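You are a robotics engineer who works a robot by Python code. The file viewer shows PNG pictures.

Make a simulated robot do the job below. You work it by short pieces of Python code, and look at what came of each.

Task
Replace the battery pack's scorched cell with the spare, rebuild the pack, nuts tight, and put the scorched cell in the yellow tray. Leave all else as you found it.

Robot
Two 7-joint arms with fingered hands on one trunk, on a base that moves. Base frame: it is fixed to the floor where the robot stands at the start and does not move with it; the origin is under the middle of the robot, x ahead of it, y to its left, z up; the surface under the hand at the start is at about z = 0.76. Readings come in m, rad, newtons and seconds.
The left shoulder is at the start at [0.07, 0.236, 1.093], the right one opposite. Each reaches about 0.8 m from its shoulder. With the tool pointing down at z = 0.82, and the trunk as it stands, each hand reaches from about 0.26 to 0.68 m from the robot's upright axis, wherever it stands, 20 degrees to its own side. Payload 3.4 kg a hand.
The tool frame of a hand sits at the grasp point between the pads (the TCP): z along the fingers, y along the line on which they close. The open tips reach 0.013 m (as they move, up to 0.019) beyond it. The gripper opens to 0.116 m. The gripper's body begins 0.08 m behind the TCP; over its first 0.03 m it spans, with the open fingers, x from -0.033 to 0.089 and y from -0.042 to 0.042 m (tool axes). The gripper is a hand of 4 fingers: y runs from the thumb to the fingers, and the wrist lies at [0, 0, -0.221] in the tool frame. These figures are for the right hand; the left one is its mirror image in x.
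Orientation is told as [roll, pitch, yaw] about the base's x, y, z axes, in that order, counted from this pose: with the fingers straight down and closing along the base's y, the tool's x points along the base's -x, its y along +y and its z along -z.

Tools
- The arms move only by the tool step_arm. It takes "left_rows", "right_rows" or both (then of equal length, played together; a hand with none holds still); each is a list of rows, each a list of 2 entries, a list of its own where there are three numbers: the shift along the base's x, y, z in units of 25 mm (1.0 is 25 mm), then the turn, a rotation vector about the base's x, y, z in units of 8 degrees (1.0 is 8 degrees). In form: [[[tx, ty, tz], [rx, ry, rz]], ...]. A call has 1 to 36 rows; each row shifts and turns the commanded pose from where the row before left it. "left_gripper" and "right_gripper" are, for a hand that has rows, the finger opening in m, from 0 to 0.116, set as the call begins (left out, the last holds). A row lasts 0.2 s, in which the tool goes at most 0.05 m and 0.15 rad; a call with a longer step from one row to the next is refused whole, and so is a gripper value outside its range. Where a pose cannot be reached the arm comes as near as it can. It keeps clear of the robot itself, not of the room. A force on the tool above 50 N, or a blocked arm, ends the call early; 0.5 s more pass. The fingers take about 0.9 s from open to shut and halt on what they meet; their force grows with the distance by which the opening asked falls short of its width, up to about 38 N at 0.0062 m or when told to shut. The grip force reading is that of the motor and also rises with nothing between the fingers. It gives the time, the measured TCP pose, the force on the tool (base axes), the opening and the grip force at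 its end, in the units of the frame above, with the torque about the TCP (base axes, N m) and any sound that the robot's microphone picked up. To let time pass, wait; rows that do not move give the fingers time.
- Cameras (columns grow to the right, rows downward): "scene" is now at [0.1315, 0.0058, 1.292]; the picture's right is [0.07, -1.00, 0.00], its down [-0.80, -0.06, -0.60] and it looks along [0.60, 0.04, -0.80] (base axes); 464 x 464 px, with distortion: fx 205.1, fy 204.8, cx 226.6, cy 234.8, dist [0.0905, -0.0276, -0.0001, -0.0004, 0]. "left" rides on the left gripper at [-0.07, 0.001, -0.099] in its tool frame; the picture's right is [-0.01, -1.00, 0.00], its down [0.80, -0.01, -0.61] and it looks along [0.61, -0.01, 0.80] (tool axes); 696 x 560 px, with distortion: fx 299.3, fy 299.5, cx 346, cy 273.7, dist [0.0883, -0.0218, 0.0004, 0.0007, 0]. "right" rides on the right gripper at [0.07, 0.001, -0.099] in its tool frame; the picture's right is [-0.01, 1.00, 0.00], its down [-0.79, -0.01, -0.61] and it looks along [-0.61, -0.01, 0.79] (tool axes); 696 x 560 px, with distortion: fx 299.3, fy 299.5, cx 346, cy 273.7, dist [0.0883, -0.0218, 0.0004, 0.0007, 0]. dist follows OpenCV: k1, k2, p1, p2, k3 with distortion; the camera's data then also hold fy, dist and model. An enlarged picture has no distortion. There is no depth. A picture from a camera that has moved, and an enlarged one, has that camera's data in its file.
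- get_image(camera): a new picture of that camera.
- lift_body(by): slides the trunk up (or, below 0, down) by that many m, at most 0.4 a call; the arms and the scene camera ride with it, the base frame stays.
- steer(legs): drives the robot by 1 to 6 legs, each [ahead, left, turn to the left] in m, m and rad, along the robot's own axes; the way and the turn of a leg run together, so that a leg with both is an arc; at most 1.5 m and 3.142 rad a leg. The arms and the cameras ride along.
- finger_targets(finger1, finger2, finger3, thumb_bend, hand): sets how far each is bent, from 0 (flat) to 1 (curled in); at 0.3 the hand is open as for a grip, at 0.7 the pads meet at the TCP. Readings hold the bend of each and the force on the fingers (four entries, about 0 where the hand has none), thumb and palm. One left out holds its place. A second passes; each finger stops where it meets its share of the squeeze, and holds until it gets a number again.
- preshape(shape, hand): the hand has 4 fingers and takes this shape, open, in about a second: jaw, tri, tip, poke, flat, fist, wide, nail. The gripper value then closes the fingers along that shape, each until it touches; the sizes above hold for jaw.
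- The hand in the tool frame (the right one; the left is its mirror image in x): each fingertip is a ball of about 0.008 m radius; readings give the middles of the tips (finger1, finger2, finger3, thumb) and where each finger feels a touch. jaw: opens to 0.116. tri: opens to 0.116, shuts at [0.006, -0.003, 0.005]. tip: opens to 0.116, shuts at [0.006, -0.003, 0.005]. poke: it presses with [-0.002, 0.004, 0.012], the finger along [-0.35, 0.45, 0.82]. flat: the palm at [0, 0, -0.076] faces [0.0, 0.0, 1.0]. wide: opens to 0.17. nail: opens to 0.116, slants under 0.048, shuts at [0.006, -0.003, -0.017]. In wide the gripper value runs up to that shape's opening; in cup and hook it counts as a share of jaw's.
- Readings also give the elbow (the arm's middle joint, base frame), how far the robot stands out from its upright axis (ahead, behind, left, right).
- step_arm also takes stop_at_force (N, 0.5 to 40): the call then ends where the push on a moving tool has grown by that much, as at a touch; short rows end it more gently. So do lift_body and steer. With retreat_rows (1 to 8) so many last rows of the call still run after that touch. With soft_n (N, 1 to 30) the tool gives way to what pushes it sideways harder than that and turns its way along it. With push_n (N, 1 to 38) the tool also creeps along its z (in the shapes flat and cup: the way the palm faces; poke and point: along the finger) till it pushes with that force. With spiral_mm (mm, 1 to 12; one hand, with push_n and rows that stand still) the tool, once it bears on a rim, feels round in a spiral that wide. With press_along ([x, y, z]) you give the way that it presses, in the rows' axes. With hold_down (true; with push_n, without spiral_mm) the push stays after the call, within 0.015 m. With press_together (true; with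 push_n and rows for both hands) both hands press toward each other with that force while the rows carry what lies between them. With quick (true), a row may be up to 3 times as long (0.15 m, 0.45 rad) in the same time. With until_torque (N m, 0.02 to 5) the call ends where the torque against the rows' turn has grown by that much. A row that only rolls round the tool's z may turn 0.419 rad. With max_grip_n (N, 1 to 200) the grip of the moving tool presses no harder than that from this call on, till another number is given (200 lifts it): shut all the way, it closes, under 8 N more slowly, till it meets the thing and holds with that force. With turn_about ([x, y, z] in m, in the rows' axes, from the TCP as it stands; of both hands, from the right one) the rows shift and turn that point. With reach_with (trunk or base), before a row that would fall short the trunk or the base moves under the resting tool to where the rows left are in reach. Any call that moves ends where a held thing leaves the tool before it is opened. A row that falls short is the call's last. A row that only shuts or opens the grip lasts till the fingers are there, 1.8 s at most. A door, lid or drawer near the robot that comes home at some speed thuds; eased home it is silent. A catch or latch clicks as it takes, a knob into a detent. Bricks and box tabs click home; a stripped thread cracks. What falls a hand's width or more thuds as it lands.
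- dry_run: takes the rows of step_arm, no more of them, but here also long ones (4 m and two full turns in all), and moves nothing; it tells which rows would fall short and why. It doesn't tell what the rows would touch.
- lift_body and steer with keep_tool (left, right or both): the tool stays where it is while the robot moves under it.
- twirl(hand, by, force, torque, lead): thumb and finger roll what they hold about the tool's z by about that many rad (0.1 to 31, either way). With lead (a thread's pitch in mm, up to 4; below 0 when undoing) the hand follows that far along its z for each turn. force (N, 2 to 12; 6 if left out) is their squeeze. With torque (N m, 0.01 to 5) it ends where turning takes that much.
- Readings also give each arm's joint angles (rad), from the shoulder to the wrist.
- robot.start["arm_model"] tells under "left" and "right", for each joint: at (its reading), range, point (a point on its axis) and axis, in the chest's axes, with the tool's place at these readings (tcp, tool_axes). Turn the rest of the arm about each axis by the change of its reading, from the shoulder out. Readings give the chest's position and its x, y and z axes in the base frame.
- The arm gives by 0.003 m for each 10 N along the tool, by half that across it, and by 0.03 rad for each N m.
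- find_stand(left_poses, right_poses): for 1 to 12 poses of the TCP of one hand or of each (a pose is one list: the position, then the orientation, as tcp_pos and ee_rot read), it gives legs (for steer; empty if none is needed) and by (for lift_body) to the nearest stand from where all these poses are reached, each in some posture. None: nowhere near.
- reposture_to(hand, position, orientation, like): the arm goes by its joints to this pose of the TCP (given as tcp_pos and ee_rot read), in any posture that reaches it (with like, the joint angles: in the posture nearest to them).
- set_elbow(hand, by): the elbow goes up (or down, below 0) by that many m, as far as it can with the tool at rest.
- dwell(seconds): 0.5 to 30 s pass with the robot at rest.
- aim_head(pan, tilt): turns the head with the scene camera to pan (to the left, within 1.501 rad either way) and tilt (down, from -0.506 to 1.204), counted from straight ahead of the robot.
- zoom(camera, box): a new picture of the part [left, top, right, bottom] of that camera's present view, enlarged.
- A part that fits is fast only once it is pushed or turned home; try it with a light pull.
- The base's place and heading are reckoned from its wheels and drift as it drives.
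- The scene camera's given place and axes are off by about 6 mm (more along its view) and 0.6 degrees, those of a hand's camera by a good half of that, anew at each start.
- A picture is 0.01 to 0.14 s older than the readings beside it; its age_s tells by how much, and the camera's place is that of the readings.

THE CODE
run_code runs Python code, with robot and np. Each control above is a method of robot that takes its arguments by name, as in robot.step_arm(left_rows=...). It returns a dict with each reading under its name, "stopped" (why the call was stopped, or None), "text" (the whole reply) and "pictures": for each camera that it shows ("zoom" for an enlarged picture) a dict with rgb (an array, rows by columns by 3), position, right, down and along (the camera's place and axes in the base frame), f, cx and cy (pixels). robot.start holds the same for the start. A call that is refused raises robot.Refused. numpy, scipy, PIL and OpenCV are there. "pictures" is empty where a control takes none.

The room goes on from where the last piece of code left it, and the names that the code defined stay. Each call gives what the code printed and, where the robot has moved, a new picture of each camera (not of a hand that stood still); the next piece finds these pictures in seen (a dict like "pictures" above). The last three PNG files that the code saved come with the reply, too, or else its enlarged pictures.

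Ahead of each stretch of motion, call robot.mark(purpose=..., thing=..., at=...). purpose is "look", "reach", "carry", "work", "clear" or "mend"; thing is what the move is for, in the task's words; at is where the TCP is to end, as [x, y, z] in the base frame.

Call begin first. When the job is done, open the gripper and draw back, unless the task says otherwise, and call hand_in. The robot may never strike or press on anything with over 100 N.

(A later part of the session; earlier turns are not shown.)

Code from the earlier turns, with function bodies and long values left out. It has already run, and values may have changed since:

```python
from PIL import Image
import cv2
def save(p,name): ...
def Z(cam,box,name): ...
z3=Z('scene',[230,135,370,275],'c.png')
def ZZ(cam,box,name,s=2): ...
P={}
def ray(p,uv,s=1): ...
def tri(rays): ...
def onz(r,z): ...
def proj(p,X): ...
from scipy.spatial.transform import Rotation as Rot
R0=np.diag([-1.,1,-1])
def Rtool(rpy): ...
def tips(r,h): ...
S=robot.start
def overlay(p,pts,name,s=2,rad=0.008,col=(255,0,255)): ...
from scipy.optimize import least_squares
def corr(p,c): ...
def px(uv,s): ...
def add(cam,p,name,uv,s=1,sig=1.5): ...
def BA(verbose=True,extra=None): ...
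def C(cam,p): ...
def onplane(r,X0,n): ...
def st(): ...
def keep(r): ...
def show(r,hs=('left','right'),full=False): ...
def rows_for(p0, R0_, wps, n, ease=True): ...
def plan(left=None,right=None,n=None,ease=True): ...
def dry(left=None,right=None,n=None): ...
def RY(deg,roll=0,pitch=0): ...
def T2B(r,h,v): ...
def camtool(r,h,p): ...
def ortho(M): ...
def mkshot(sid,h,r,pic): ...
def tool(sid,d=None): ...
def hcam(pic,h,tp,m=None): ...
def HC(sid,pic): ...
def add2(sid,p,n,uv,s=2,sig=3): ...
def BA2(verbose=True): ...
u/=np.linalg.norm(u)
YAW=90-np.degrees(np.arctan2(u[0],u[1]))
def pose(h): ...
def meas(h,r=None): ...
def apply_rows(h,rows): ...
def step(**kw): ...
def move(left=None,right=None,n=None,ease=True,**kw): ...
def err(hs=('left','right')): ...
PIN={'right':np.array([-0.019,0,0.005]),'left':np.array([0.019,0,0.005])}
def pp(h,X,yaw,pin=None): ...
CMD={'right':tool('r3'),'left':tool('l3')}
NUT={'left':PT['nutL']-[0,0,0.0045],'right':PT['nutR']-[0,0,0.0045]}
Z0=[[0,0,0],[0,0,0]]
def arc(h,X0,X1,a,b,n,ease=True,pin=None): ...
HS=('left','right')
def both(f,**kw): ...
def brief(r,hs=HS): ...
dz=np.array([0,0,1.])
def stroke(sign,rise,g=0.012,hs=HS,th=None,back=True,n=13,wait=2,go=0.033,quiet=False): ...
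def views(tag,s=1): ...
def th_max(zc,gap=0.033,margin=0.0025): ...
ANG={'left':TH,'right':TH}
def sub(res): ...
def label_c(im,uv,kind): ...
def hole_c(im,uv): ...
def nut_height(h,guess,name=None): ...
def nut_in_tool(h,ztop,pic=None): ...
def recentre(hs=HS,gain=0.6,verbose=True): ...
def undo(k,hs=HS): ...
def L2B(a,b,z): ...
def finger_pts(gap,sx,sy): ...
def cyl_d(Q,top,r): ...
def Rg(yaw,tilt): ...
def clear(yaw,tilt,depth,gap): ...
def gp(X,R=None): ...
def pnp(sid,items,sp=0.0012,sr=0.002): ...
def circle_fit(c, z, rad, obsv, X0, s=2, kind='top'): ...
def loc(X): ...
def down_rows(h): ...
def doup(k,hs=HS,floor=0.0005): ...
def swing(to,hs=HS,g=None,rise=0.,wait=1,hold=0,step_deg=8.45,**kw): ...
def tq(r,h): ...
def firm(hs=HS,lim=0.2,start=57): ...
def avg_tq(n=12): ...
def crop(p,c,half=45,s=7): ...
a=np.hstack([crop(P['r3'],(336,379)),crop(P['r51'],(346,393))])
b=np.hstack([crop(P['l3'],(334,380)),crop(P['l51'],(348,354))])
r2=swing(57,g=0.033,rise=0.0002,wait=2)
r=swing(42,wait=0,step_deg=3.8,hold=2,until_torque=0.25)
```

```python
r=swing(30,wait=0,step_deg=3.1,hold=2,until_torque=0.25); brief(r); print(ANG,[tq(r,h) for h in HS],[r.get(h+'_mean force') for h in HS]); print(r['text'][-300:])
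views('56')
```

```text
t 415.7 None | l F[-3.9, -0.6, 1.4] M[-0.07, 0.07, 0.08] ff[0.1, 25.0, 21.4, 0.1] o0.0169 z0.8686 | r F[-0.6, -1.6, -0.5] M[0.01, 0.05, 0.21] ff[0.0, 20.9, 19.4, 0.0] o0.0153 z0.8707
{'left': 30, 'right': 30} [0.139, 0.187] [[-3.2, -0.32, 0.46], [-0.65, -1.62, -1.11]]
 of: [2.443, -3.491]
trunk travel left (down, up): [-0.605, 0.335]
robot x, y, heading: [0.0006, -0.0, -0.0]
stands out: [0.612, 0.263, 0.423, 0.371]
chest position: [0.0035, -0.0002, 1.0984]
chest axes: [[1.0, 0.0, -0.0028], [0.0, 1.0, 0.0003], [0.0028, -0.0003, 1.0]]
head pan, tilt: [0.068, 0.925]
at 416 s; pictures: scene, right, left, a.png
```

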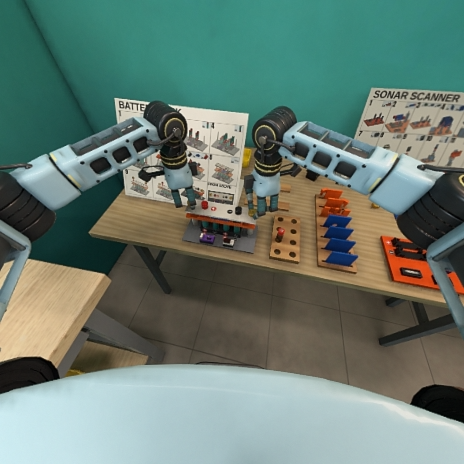

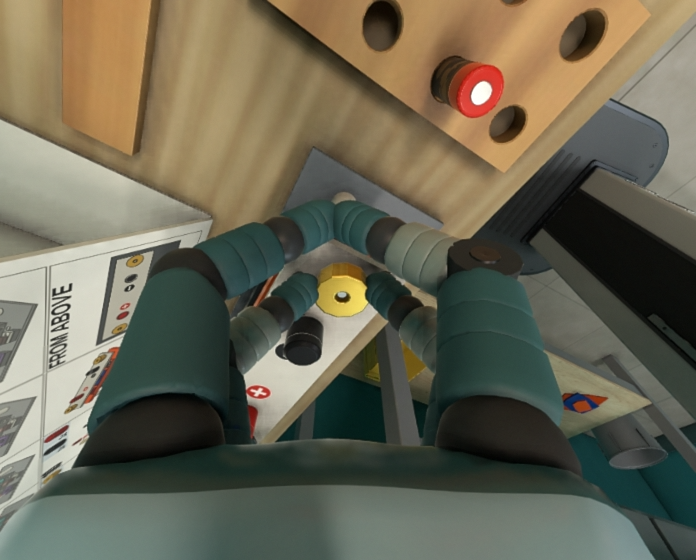

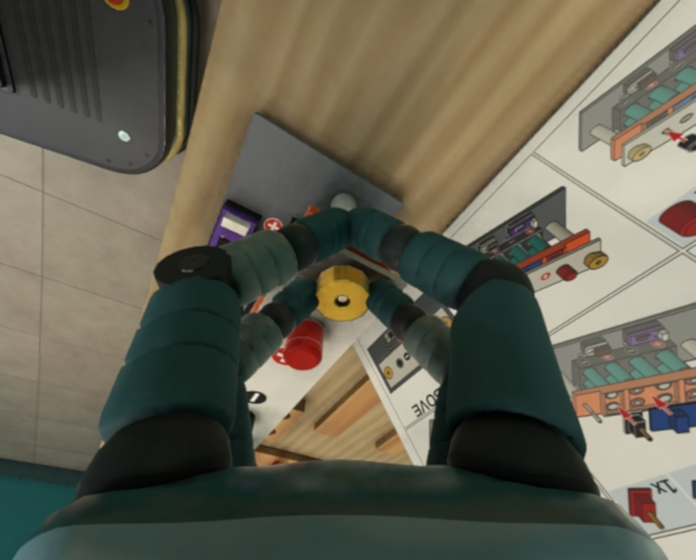

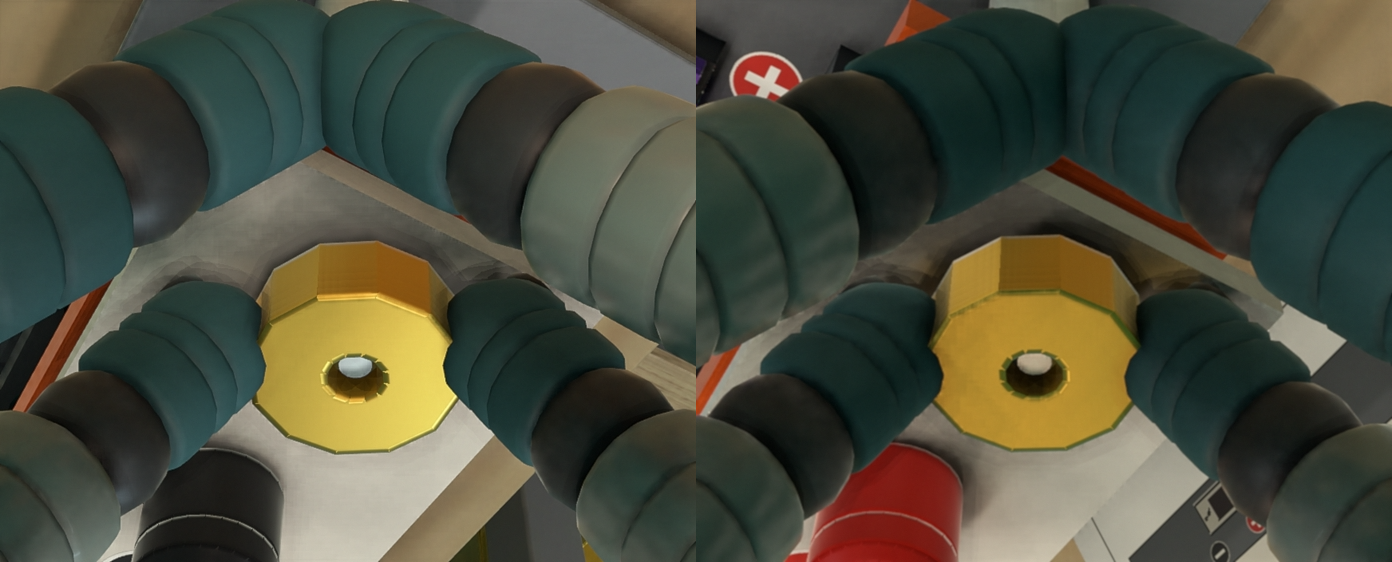

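```python
def tq_avg(n=4):
    T=[]
    for i in range(n):
        r=keep(robot.dwell(seconds=0.5)); T.append([tq(r,h) for h in HS])
    return np.mean(T,0),[r.get(h+'_mean force') for h in HS]
NUT['left']=NUT['left']+np.array([-0.0005,0,0])
r=swing(15,wait=0,step_deg=3.1,hold=2,until_torque=0.15); brief(r); print(ANG,[tq(r,h) for h in HS],[r.get(h+'_mean force') for h in HS]); print([k for k in r if 'sound' in k or 'hear' in k])
views('57')
```

```text
t 417.3 None | l F[-3.3, 1.8, 2.0] M[-0.03, 0.03, 0.12] ff[0.0, 24.5, 22.5, 0.0] o0.0169 z0.8695 | r F[-0.7, -3.9, -1.3] M[-0.04, 0.04, 0.26] ff[0.0, 21.8, 19.8, 0.1] o0.0153 z0.8699
{'left': 15, 'right': 15} [0.176, 0.221] [[-2.95, 0.04, 1.71], [-1.63, -4.18, -1.74]]
[]
at 417 s; pictures: scene, right, left, a.png
```

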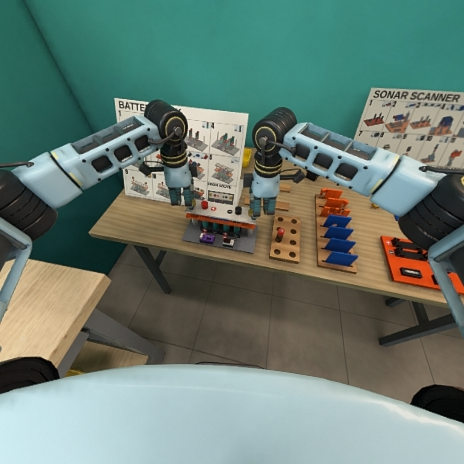

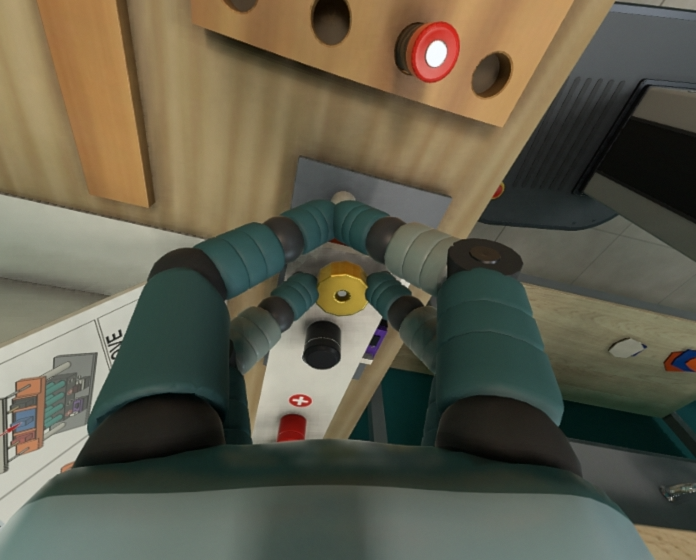

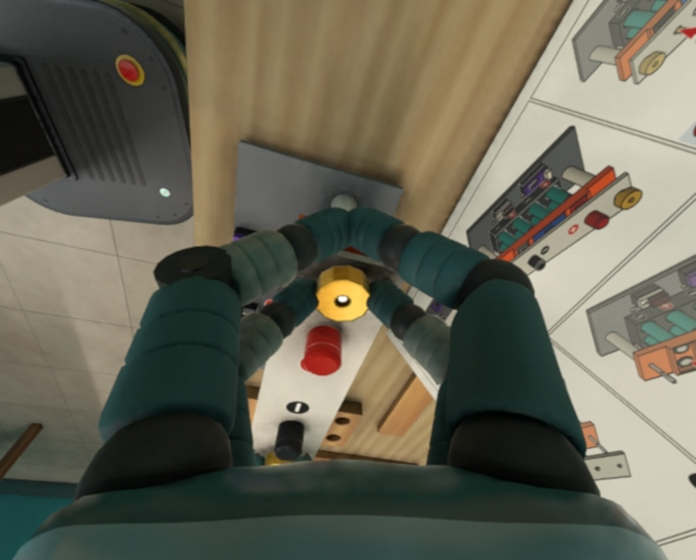

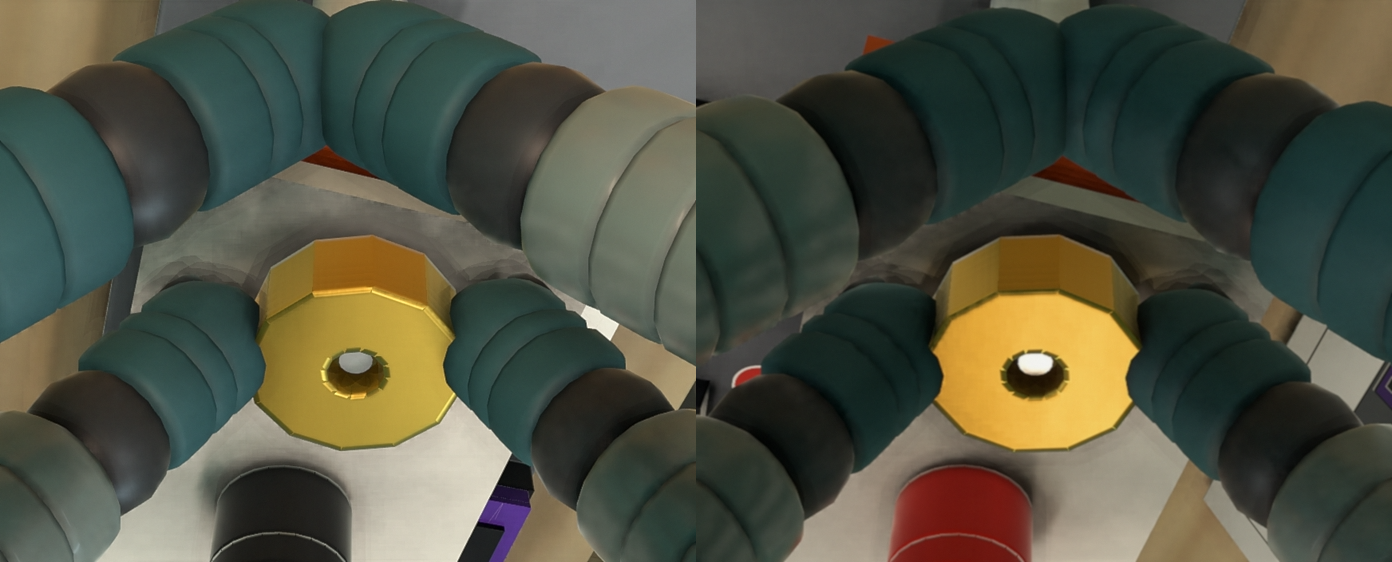

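```python
from scipy.ndimage import map_coordinates
def edge_fit(img,c,cam,zt,rad,angs,X0,chan,sign,span=4.0):
    # fit a level circle (centre x,y,radius) at tool height zt to radial edges
    q=np.array([X0[0],X0[1],rad])
    for it in range(3):
        E=[]
        c0=proj(cam,[q[0],q[1],zt])
        for a in angs:
            p=proj(cam,[q[0]+q[2]*np.cos(a),q[1]+q[2]*np.sin(a),zt]); d=(p-c0)/np.linalg.norm(p-c0)
            t=np.arange(-span,span+.01,0.1); pts=p+t[:,None]*d
            v=map_coordinates(chan,[pts[:,1],pts[:,0]],order=3); g=sign*np.gradient(v); g=np.convolve(g,np.ones(7)/7,'same')
            k=np.argmax(g); E.append(pts[k])
        W_=np.array([onplane(ray(cam,e),np.array([0,0,zt]),np.array([0,0,1.])) for e in E])
        q=least_squares(lambda q:(np.linalg.norm(W_[:,:2]-q[:2],axis=1)-q[2])*1e4,q,loss='soft_l1',f_scale=0.5,x_scale=1e-4).x
    return q
def depth(key,h,hc,dc):
    p=P[key]; cam=hcam(p,h,(np.zeros(3),np.eye(3))); cam.pop('rgb'); im=p['rgb'].astype(float); zt=0.0005
    s=1 if h=='right' else -1
    far=np.pi if h=='right' else 0
    X=onplane(ray(cam,hc),np.array([0,0,zt]),np.array([0,0,1.])); D=onplane(ray(cam,dc),np.array([0,0,zt]),np.array([0,0,1.]))
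    G=cv2.GaussianBlur(im[...,1],(0,0),0.6); B=cv2.GaussianBlur(im[...,2],(0,0),0.6)
    ah=far+np.radians(np.r_[np.arange(-135,-59,5),np.arange(60,136,5)])
    qh=edge_fit(im,hc,cam,zt,0.0034,ah,X,G,+1,3.0)
    qd=edge_fit(im,dc,cam,zt,0.002,far+np.radians(np.arange(-100,101,6)),D,B,-1,3.5)
    o=cam['position']; t=(qh[0]-o[0])/(qd[0]-o[0]); z=o[2]+t*(zt-o[2])
    z2=o[2]+(qh[0]-o[0])/(qd[0]-s*(qd[2]-0.00197)-o[0])*(zt-o[2])
    return round((z-zt)*1000,2),round((z2-zt)*1000,2),np.round([qh[2]*1000,qd[2]*1000,(qh[1]-qd[1])*1000],2)
for key,hc,dc in (('r3',(336,379),(336,367)),('r6',(360,370),(360,357)),('r48',(354,375),(354,360)),('r49',(353,374),(353,360)),('r51',(346,393),(346,379)),('r53',(351,378),(351,366)),('r55',(355,377),(355,366)),('r56',(355,378),(355,367)),('r57',(355,373),(355,362))): print(key,depth(key,'right',hc,dc))
for key,hc,dc in (('l3',(334,380),(334,368)),('l6',(342,373),(342,360)),('l48',(340,377),(340,362)),('l49',(336,382),(336,367)),('l51',(347,354),(347,342)),('l53',(344,375),(344,363)),('l55',(340,375),(340,363)),('l56',(338,374),(338,363)),('l57',(339,374),(339,363))): print(key,depth(key,'left',hc,dc))
```

```text
r3 (np.float64(2.21), np.float64(2.18), array([ 3.32,  2.  , -0.09]))
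r6 (np.float64(2.47), np.float64(2.5), array([ 3.28,  1.95, -0.08]))
r48 (np.float64(3.26), np.float64(3.21), array([ 3.28,  2.01, -0.08]))
r49 (np.float64(3.08), np.float64(2.98), array([ 3.27,  2.05, -0.09]))
r51 (np.float64(2.52), np.float64(2.5), array([ 3.29,  1.99, -0.11]))
r53 (np.float64(2.37), np.float64(2.42), array([3.54, 1.93, 0.24]))
r55 (np.float64(2.19), np.float64(2.22), array([3.66, 1.94, 0.22]))
r56 (np.float64(2.28), np.float64(2.31), array([3.73, 1.94, 0.05]))
r57 (np.float64(2.77), np.float64(2.81), array([3.6 , 1.94, 0.13]))
l3 (np.float64(2.29), np.float64(2.25), array([3.32, 2.01, 0.05]))
l6 (np.float64(2.46), np.float64(2.47), array([3.28, 1.96, 0.01]))
l48 (np.float64(3.2), np.float64(3.22), array([3.34, 1.95, 0.01]))
l49 (np.float64(2.95), np.float64(2.96), array([3.35, 1.96, 0.02]))
l51 (np.float64(2.25), np.float64(2.23), array([ 3.32,  1.99, -0.03]))
l53 (np.float64(2.29), np.float64(2.31), array([3.29, 1.96, 0.01]))
l55 (np.float64(2.42), np.float64(2.41), array([ 3.39,  1.98, -0.07]))
l56 (np.float64(2.25), np.float64(2.22), array([ 3.56,  1.99, -0.27]))
l57 (np.float64(2.08), np.float64(2.03), array([ 3.36,  2.01, -0.02]))
at 417 s; pictures: none, as the robot has not moved
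```

```python
NUT['right']=NUT['right']+np.array([-0.0002,-0.0004,0]); NUT['left']=NUT['left']+np.array([-0.0003,0,0.0002])
r=swing(-10,wait=0,step_deg=3.2,hold=2,until_torque=0.15); brief(r); print(ANG,[tq(r,h) for h in HS],[r.get(h+'_mean force') for h in HS]); print([l for l in r['text'].split('\n') if not l.startswith(('left','right'))])
views('58')
```

```text
t 420.5 stopped in row 8 (left hand): the torque grew by the amount asked; the commanded pose is now the measured one | l F[1.1, 0.3, -0.5] M[0.01, 0.0, 0.22] ff[0.1, 23.4, 23.8, 0.0] o0.0169 z0.8691 | r F[-2.1, -6.2, -0.8] M[-0.04, 0.03, 0.2] ff[0.1, 21.0, 17.5, 0.0] o0.0152 z0.8709
{'left': np.float64(-5.345202576265038), 'right': np.float64(-5.4597941352912045)} [0.201, 0.192] [None, None]
['clock: 420.5', 'trunk travel left (down, up): [-0.605, 0.335]', 'robot x, y, heading: [0.0006, -0.0, -0.0]', 'stands out: [0.618, 0.263, 0.413, 0.381]', 'chest position: [0.004, -0.0008, 1.0985]', 'chest axes: [[1.0, 0.0001, -0.0032], [-0.0001, 1.0, 0.0008], [0.0032, -0.0008, 1.0]]', 'head pan, tilt: [0.068, 0.925]', 'stopped in row 8 (left hand): the torque grew by the amount asked; the commanded pose is now the measured one']
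at 420 s; pictures: scene, right, left, a.png
```

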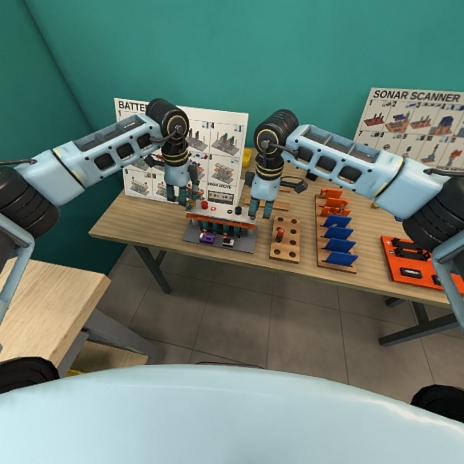

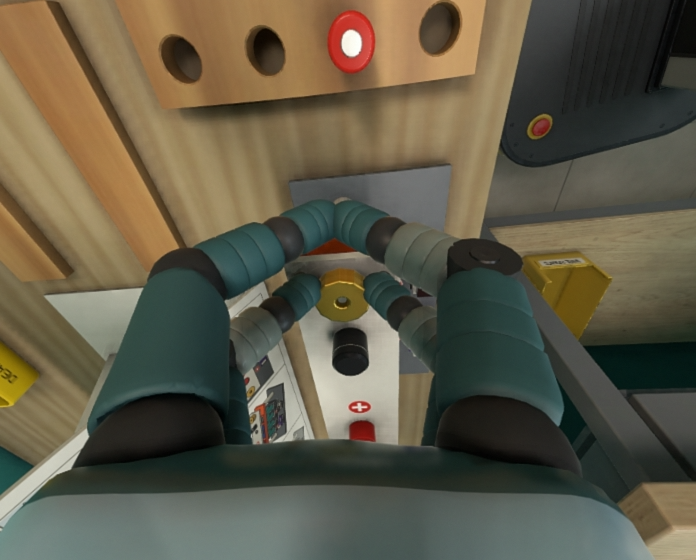

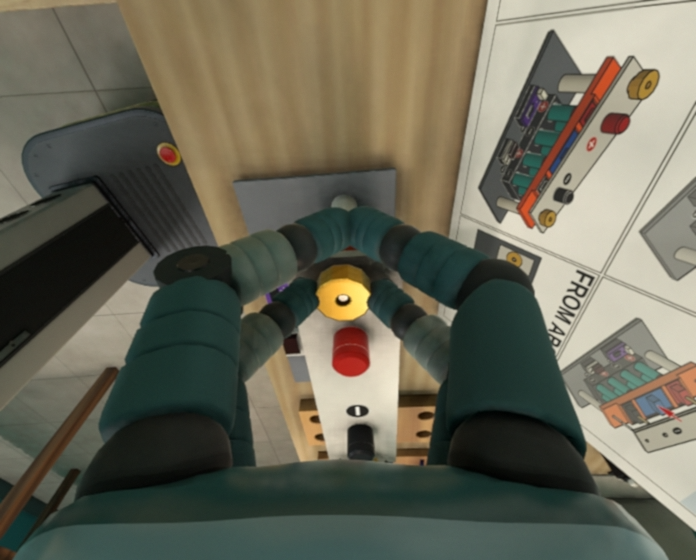

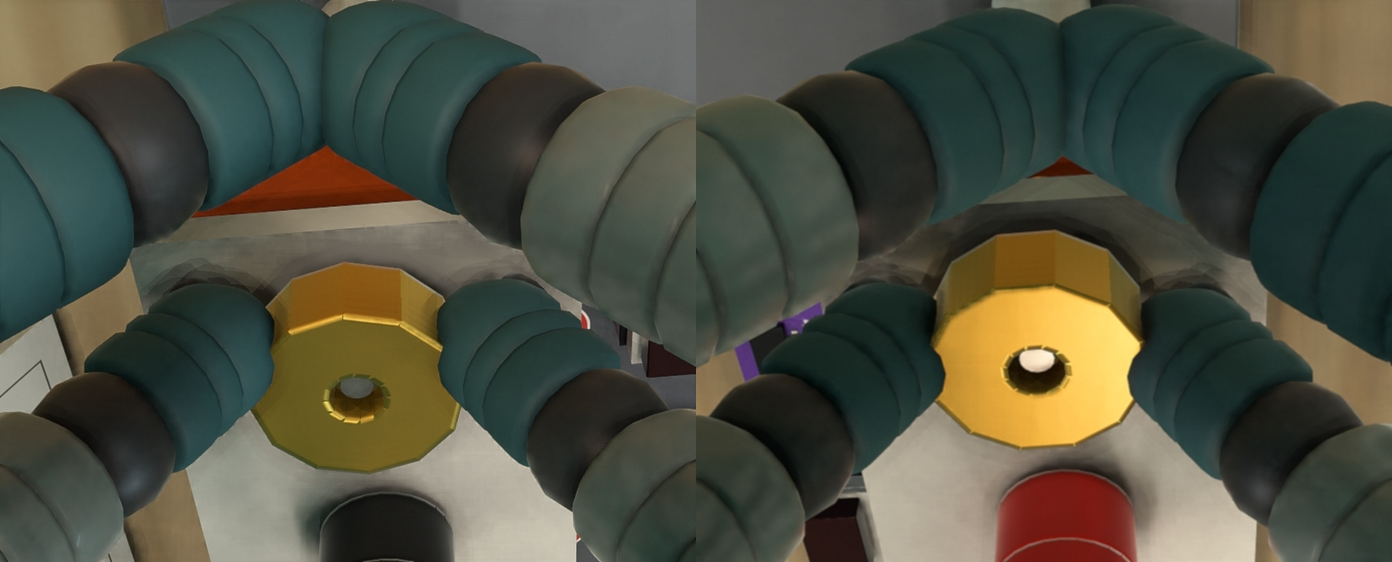

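```python
robot.mark(purpose='clear',thing='both nuts',at=list(CMD['right'][0]))
r=step(left_rows=[Z0]*3,right_rows=[Z0]*3,left_gripper=0.034,right_gripper=0.034); brief(r)
views('59')
P['r59z']=robot.zoom(camera='right',box=[285,250,401,343])['pictures']['zoom']; P['l59z']=robot.zoom(camera='left',box=[285,250,401,343])['pictures']['zoom']
Image.fromarray(np.hstack([P['r59z']['rgb'],P['l59z']['rgb']])).save('b.png')
P['s59']=ZZ('scene',[180,187,262,269],'c.png',2)
```

```text
t 422.2 None | l F[0.0, -0.3, 0.0] M[0.0, 0.0, -0.03] ff[0.0, 0.0, 0.1, 0.0] o0.0347 z0.8689 | r F[-0.2, 0.5, 0.4] M[-0.01, 0.03, 0.02] ff[0.0, 0.1, 0.1, 0.1] o0.0334 z0.8694
at 422 s; pictures: scene, right, left, a.png, b.png, c.png
```

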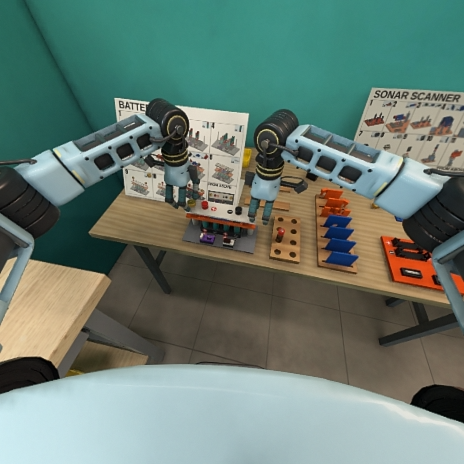

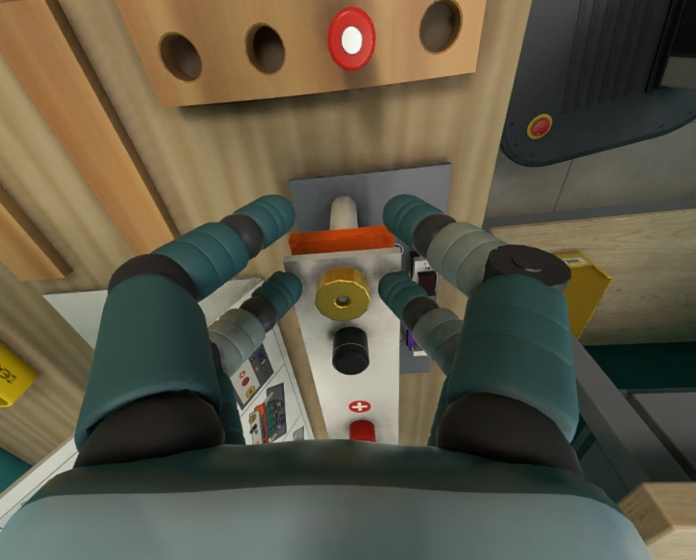

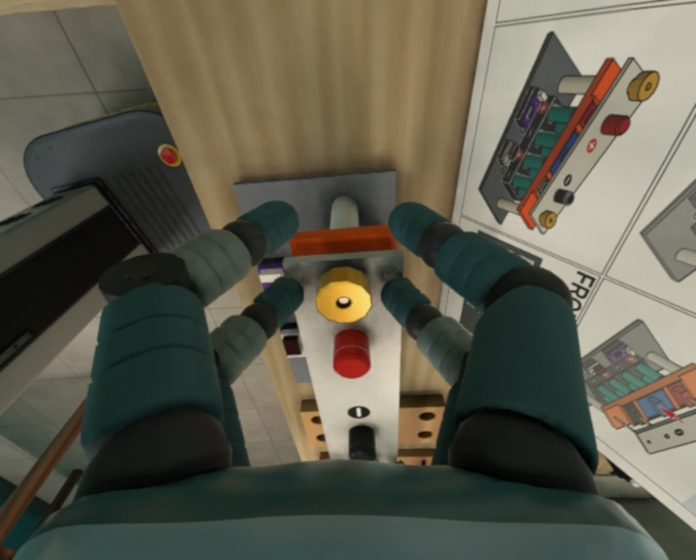

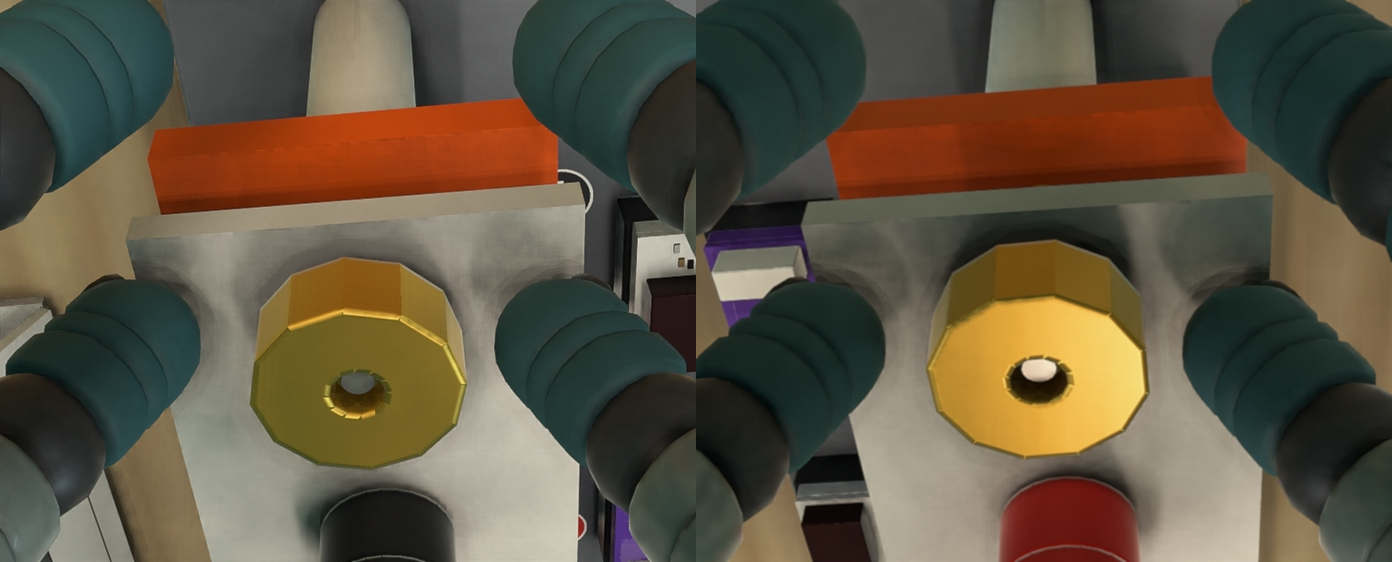

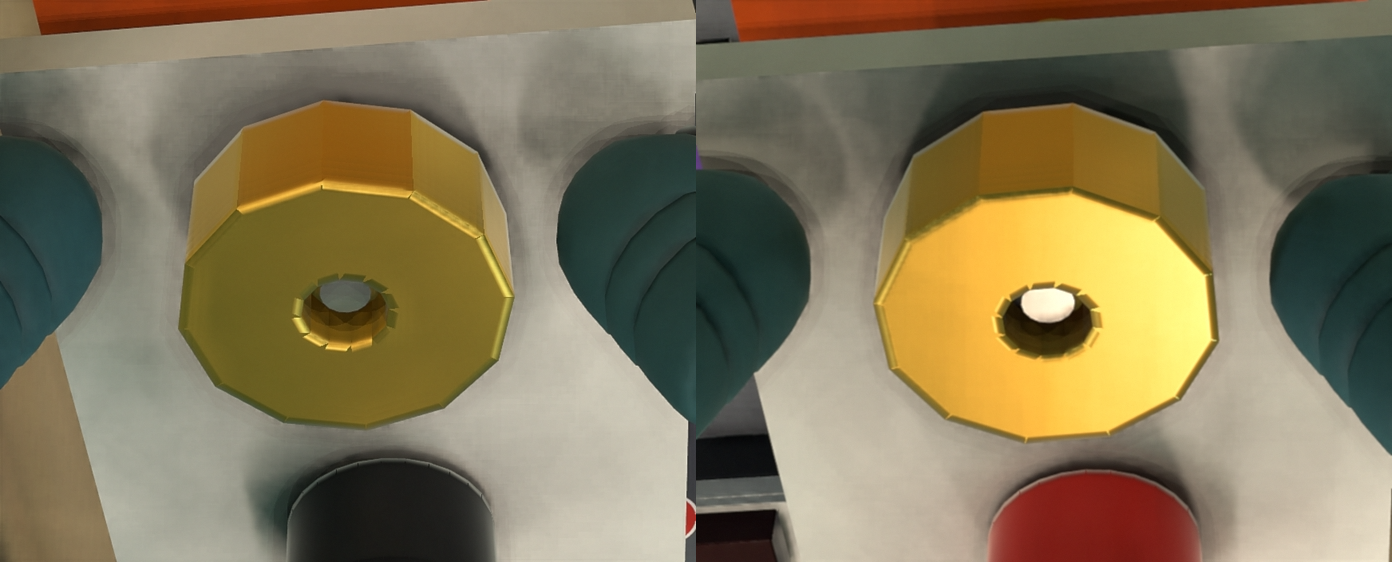

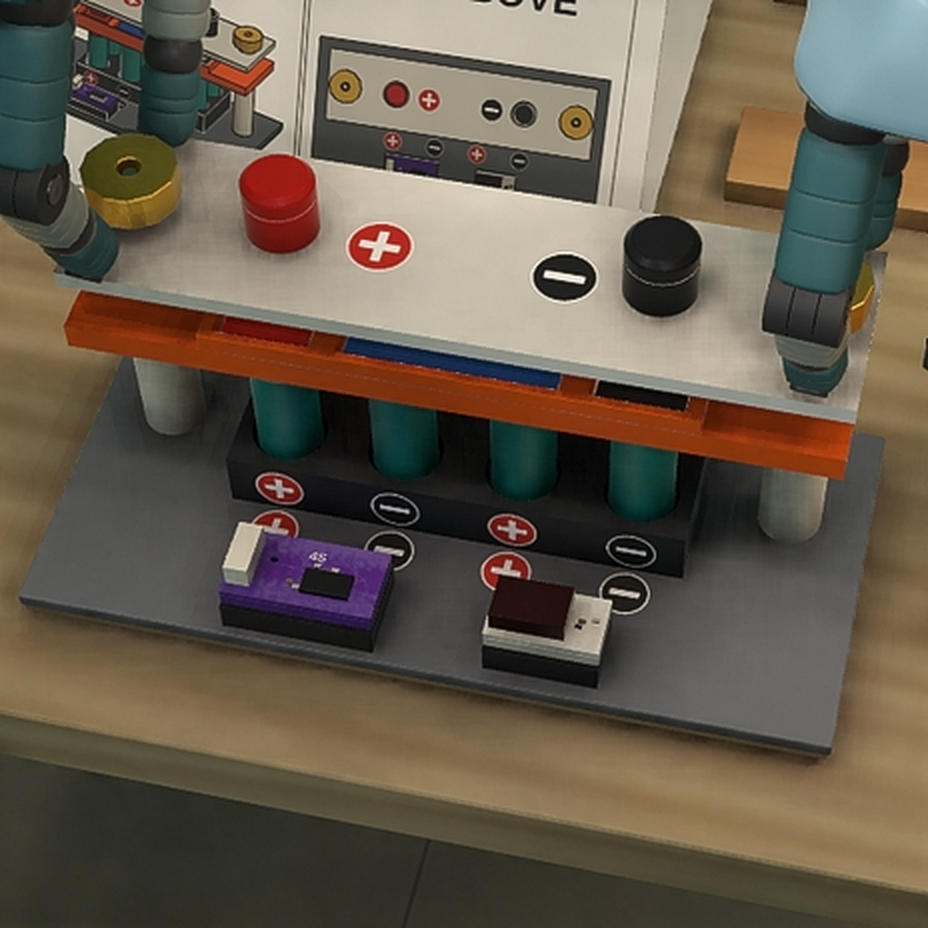

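```python
def depth2(key,h,V,dc,s,zt):
    p=P[key]; cam=hcam(p,h,(np.zeros(3),np.eye(3))); cam.pop('rgb'); im=p['rgb'].astype(float)
    Z_=np.array([0,0,zt]); n=np.array([0,0,1.])
    Wv=np.array([onplane(ray(cam,v,s),Z_,n) for v in V]); cen=Wv.mean(0); rad=np.linalg.norm(Wv-cen,axis=1)
    D=onplane(ray(cam,dc,s),Z_,n); B=cv2.GaussianBlur(im[...,2],(0,0),0.6); far=np.pi if h=='right' else 0
    lim=180 if zt>0.02 else 105
    qd=edge_fit(im,dc,cam,zt,0.002,far+np.radians(np.arange(-lim,lim+1,6)),D,B,-1,3.5)
    o=cam['position']; z=o[2]+(cen[0]-o[0])/(qd[0]-o[0])*(zt-o[2])
    ang=np.degrees(np.angle(np.mean(np.exp(12j*np.arctan2(Wv[:,1]-cen[1],Wv[:,0]-cen[0]))))/12)
    return dict(depth=round((z-zt)*1000,2),R=round(rad.mean()*1000,2),sd=round(rad.std()*1000,2),rd=round(qd[2]*1000,2),dy=round((qd[1]-cen[1])*1000,2),phase=round(ang,1))
print('R start',depth2('r1a','right',[(533,617),(628,645),(700,711),(724,799),(696,884),(626,942),(537,964),(447,943),(377,884),(344,799),(363,712),(434,645)],(534,784),2,0.045))
print('R now  ',depth2('r59z','right',[(322,184),(413,190),(482,233),(515,296),(499,360),(444,408),(364,429),(284,423),(214,386),(178,329),(184,263),(237,208)],(344,293),1,0.0005))
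print('L start',depth2('l1a','left',[(832,636),(932,661),(1001,730),(1021,818),(991,903),(922,961),(830,981),(739,959),(669,901),(639,815),(660,726),(730,660)],(830,802),2,0.0425))
print('L now  ',depth2('l59z','left',[(283,192),(377,186),(464,216),(516,274),(524,341),(485,399),(415,435),(331,443),(251,419),(194,370),(177,303),(207,238)],(352,303),1,0.0005))
print('R start b',depth2('r3','right',[(589,594),(710,584),(819,621),(887,696),(893,785),(845,860),(754,905),(644,912),(541,880),(470,813),(451,730),(494,647)],(676,735),2,0.0))
print('L start b',depth2('l3','left',[(592,597),(710,590),(818,630),(884,705),(887,790),(836,864),(742,906),(634,912),(532,880),(462,813),(445,728),(491,648)],(669,735),2,0.0))
```

```text
R start {'depth': np.float64(2.34), 'R': np.float64(12.93), 'sd': np.float64(0.08), 'rd': np.float64(1.98), 'dy': np.float64(-0.0), 'phase': np.float64(0.0)}
R now   {'depth': np.float64(2.23), 'R': np.float64(12.95), 'sd': np.float64(0.1), 'rd': np.float64(1.94), 'dy': np.float64(0.04), 'phase': np.float64(-7.2)}
L start {'depth': np.float64(2.16), 'R': np.float64(12.91), 'sd': np.float64(0.04), 'rd': np.float64(2.01), 'dy': np.float64(0.07), 'phase': np.float64(-0.1)}
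L now   {'depth': np.float64(2.14), 'R': np.float64(13.18), 'sd': np.float64(0.1), 'rd': np.float64(1.99), 'dy': np.float64(0.07), 'phase': np.float64(7.4)}
R start b {'depth': np.float64(2.21), 'R': np.float64(12.98), 'sd': np.float64(0.06), 'rd': np.float64(1.97), 'dy': np.float64(-0.02), 'phase': np.float64(9.6)}
L start b {'depth': np.float64(2.22), 'R': np.float64(12.89), 'sd': np.float64(0.09), 'rd': np.float64(1.99), 'dy': np.float64(0.04), 'phase': np.float64(10.0)}
at 422 s; pictures: none, as the robot has not moved
```

```python
P['s60']=ZZ('scene',[232,135,292,195],'a.png',2)
P['s61']=ZZ('scene',[300,60,464,224],'b.png',2)
P['s62']=ZZ('scene',[20,190,464,420],'c.png',2)
print(P['s62']['rgb'].shape)
```

```text
(464, 464, 3)
at 422 s; pictures: a.png, b.png, c.png
```

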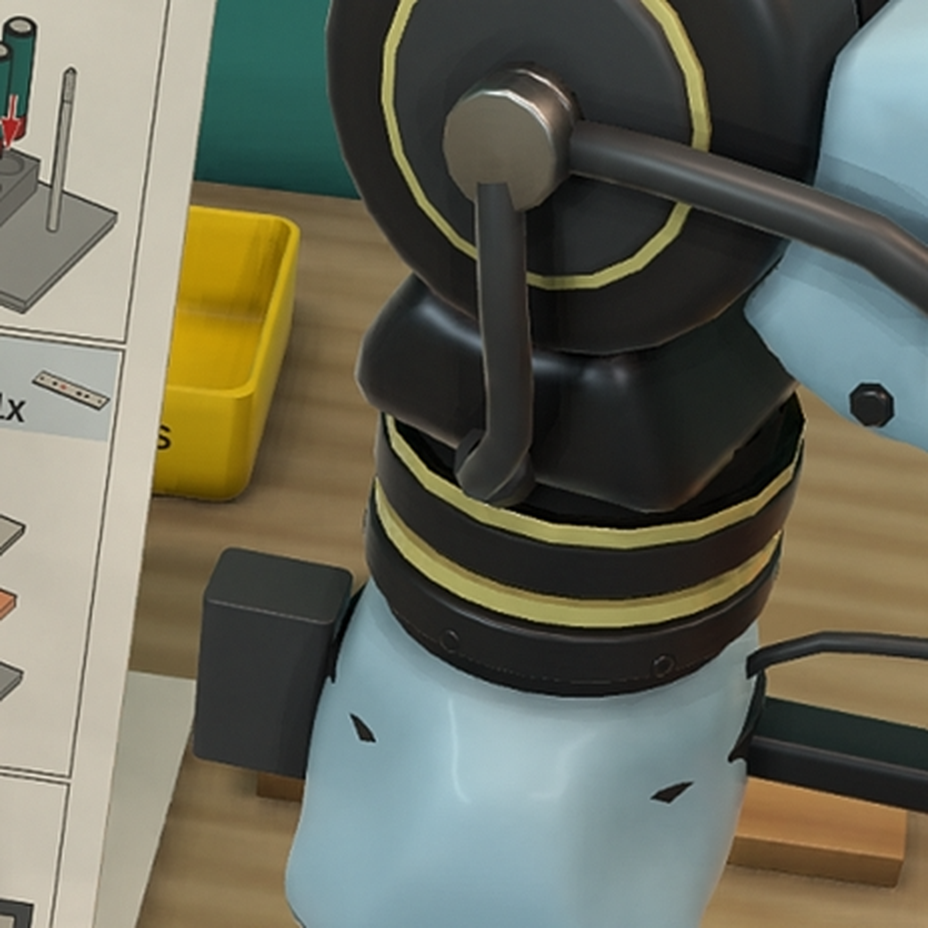

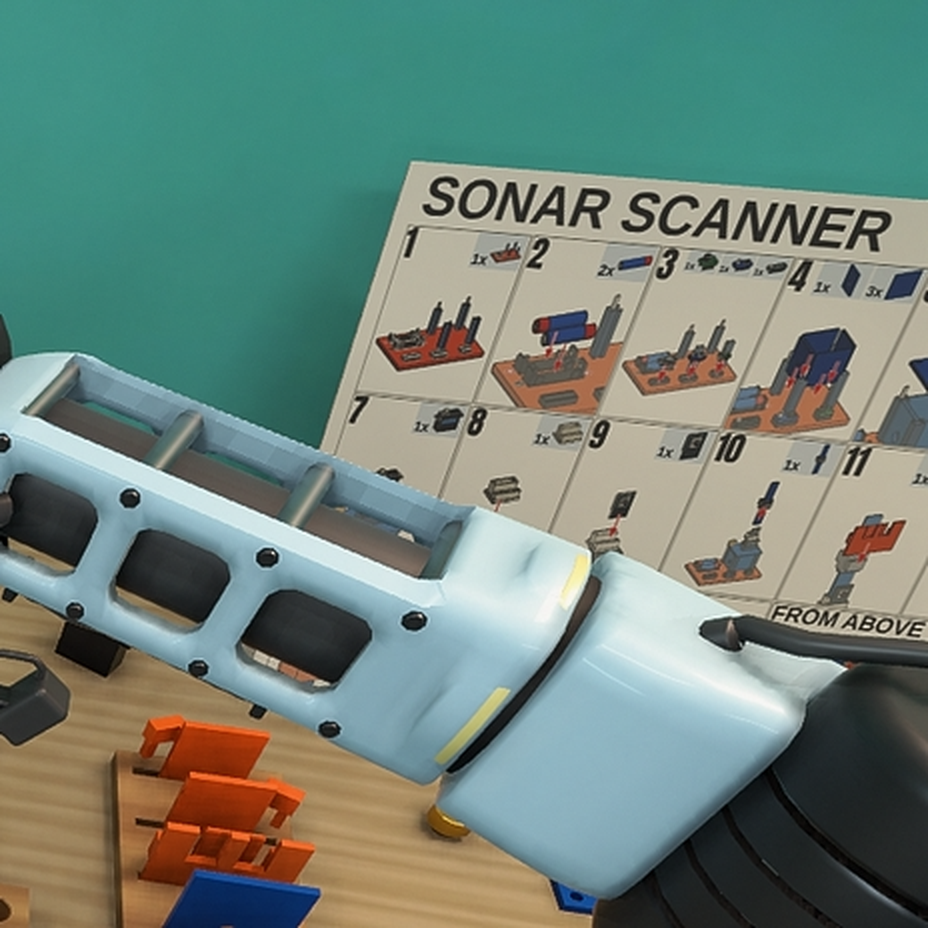

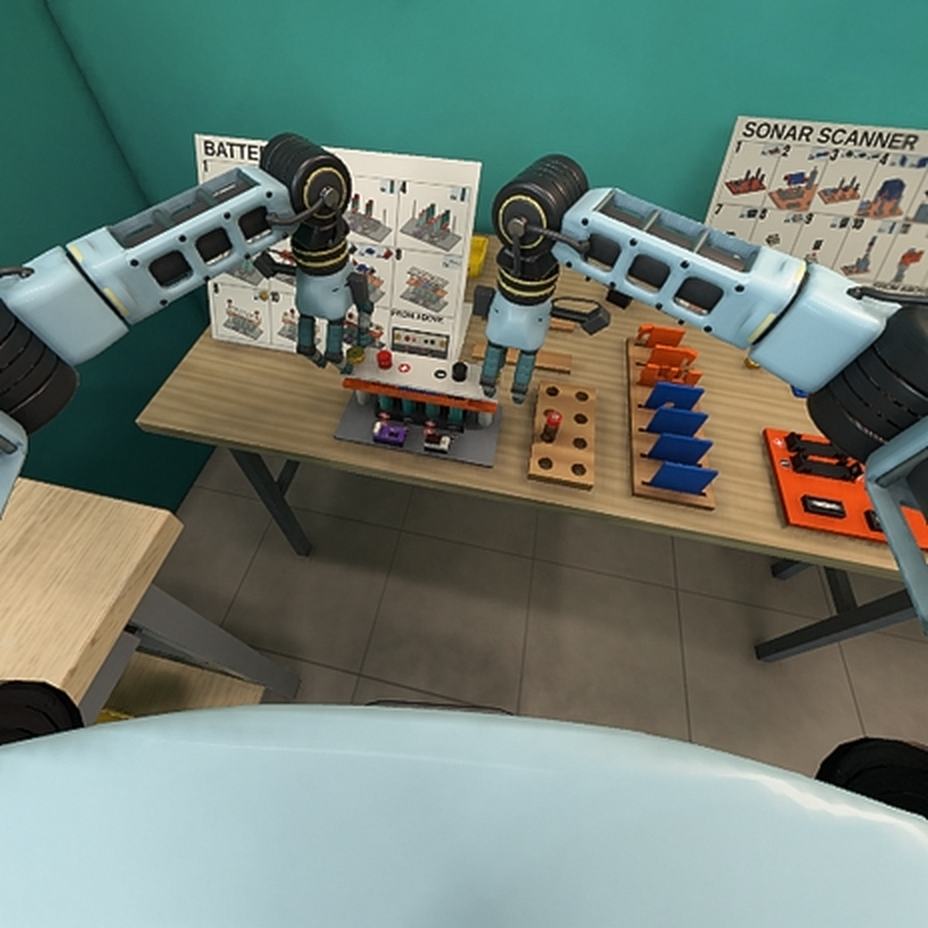

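```python
c=C('scene',P['s62'])
for n,uv,z in (('left table leg',(303,556),0),('right table leg',(758,660),0),('side table leg',(290,700),0),('side table corner',(170,512),0.76),('sonar sheet foot (start pic)',None,0)):
    if uv: print(n,onz(ray(c,uv,2),z))
b=onz(ray(C('scene',S['pictures']['scene']),(337,182)),0.76); print('sonar BL',b)
o,d=ray(C('scene',P['s61']),(412,162),2); print('sonar TL',o+d*((b-o)@u)/(d@u))
cs=C('scene',P['s60']); cr=HC('r0',P['r_tray'])
FR=tri([ray(cs,(250,392),2),ray(cr,(394,398))]); BR=tri([ray(cs,(298,218),2),ray(cr,(366,460))]); print('rim FR',FR,'BR',BR)
zr=(FR[0][2]+BR[0][2])/2
for uv in [(366,460),(492,472),(394,398)]: print(onz(ray(cr,uv),zr))
print('foot FR',onz(ray(cs,(238,499),2),0.76),onz(ray(cr,(391,360)),0.76),'foot FL',onz(ray(cr,(522,372)),0.76))
c31=HC('r31',P['r31'])
print('blue plate top',tri([ray(C('scene',z3),(427,398)),ray(HC('r0',S['pictures']['right']),(112,70))]))
def mkpose(p,R): return list(p)+list(Rot.from_matrix(R@R0.T).as_euler('xyz'))
TR=np.array([0.94,0.0,0.76])
R2=Rg(YAW,-30)
print(robot.find_stand(right_poses=[mkpose(*gp(TR+[0,-0.035,0.07],R2)),mkpose(*gp(TR+[0,0.02,0.025],R2))])['text'])
```

```text
left table leg [0.5912 0.4174 0.    ]
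right table leg [ 0.3848 -0.8119  0.    ]
side table leg [0.229  0.3661 0.    ]
side table corner [0.3621 0.3605 0.76  ]
sonar BL [ 0.7957 -0.3879  0.76  ]
sonar TL [ 0.9205 -0.4089  1.0287]
rim FR (array([ 0.8848, -0.0419,  0.7927]), [0.00024071226752972843, 0.00024071226752957203]) BR (array([ 0.9662, -0.0557,  0.7952]), [0.00017758886815253698, 0.0001775888681524747])
[ 0.968  -0.0554  0.794 ]
[0.9869 0.0491 0.794 ]
[ 0.8824 -0.0424  0.794 ]
foot FR [ 0.8839 -0.0412  0.76  ] [ 0.8841 -0.0395  0.76  ] foot FL [0.8998 0.0646 0.76  ]
blue plate top (array([ 0.4193, -0.3236,  0.8222]), [0.0004228376335221422, 0.0004228376335221921])
legs: [[0.45, 0.075, 0.0]]
by: 0.0
at 422 s; pictures: scene
```

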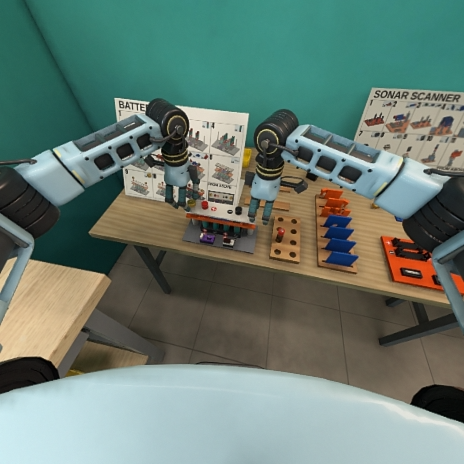

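```python
for h in HS: CMD[h]=meas(h)
RG=Rg(40.5,-30); DEP2=0.010
SC=np.array([0.4961,-0.1362,0.8243])
BASE=(0.235,-0.15,np.radians(40))
def to_rel(p,R,B=BASE):
    Q=Rot.from_euler('z',B[2]).as_matrix(); return Q.T@(np.array(p)-[B[0],B[1],0]),Q.T@R
TR=np.array([0.935,0.004,0.762])
R2=Rg(YAW,-33)
tests=[gp([0.48,-0.38,0.93]),to_rel(*gp(TR-u*0.035+dz*0.12,R2)),to_rel(*gp(TR-u*0.035+dz*0.055,R2)),to_rel(*gp(TR+u*0.015+dz*0.02,R2))]
pl,Rl=CMD['left']; pr,Rr=CMD['right']
Wl=[(pl+dz*0.03,Rl),(np.array([0.52,0.19,0.955]),RY(YAW-10))]
Wr=[(pr+dz*0.03,Rr),(np.array([0.515,-0.105,0.895]),Rg(58,-12)),gp(SC+dz*0.016)]
dry(right=Wr+[gp(SC-dz*DEP2),gp(SC+dz*0.05)]+tests,n=36)
robot.mark(purpose='reach',thing='scorched cell',at=list(gp(SC-dz*DEP2)[0]))
r=move(left=Wl,right=Wr,n=13); show(r,full=True); err()
P['r63']=ZZ('right',[230,90,460,280],'a.png',2); mkshot('r63','right',r,P['r63'])
print((proj(HC('r63',P['r63']),SC)+.5)*2-.5)
P['s63']=ZZ('scene',[180,187,262,269],'b.png',2)
```

```text
every row is in reach
right fingertips at the last pose, as now bent (base frame): [[0.631, -0.302, 0.784], [0.656, -0.282, 0.804], [0.689, -0.321, 0.804], [0.664, -0.34, 0.784]]
t 425.4 stopped None
left pos [0.5195, 0.1892, 0.9571] rot [-0.001, 0.002, 1.235] F [0.1, 0.7, 0.2] M [0.01, 0.01, -0.03] open 0.0347 grip 0.1 ff [0.0, 0.0, 0.0, 0.0, 0.1, 0.0]
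   tips [[-0.0188, 0.0241, 0.0043], [0.0192, 0.026, 0.0041], [0.0196, -0.0248, 0.0054], [-0.019, -0.0248, 0.0049]] q [1.571, 0.696, -1.328, 1.538, -1.58, 1.812, 0.506] elbow [0.3011, 0.3899, 1.1043] bend [0.58, 0.58, 0.58, 0.58]
right pos [0.5072, -0.1258, 0.8555] rot [0.003, -0.527, 0.7] F [-0.7, 0.3, 0.2] M [-0.03, -0.01, -0.02] open 0.0334 grip 0.1 ff [0.0, 0.1, 0.0, 0.0, 0.0, 0.0]
   tips [[0.019, 0.0256, 0.0053], [-0.0188, 0.0248, 0.0048], [-0.0191, -0.0254, 0.0045], [0.0188, -0.0253, 0.0044]] q [1.161, 0.955, -1.272, 2.025, -1.976, 1.136, 1.93] elbow [0.2417, -0.4427, 1.035] bend [0.59, 0.58, 0.58, 0.59]
  * left joints allow a turn about the tool's z of [3.491, -2.443]
  * right joints allow a turn about the tool's z of [1.047, -5.061]
left meas-cmd mm [-0.3 -0.8  2.1] deg [-0.1271 -0.016   0.3004]
right meas-cmd mm [-0.5111  1.3373  0.8699] deg [ 0.2395 -0.0524 -0.3068]
[654.2067 490.5525]
at 425 s; pictures: scene, right, left, a.png, b.png
```

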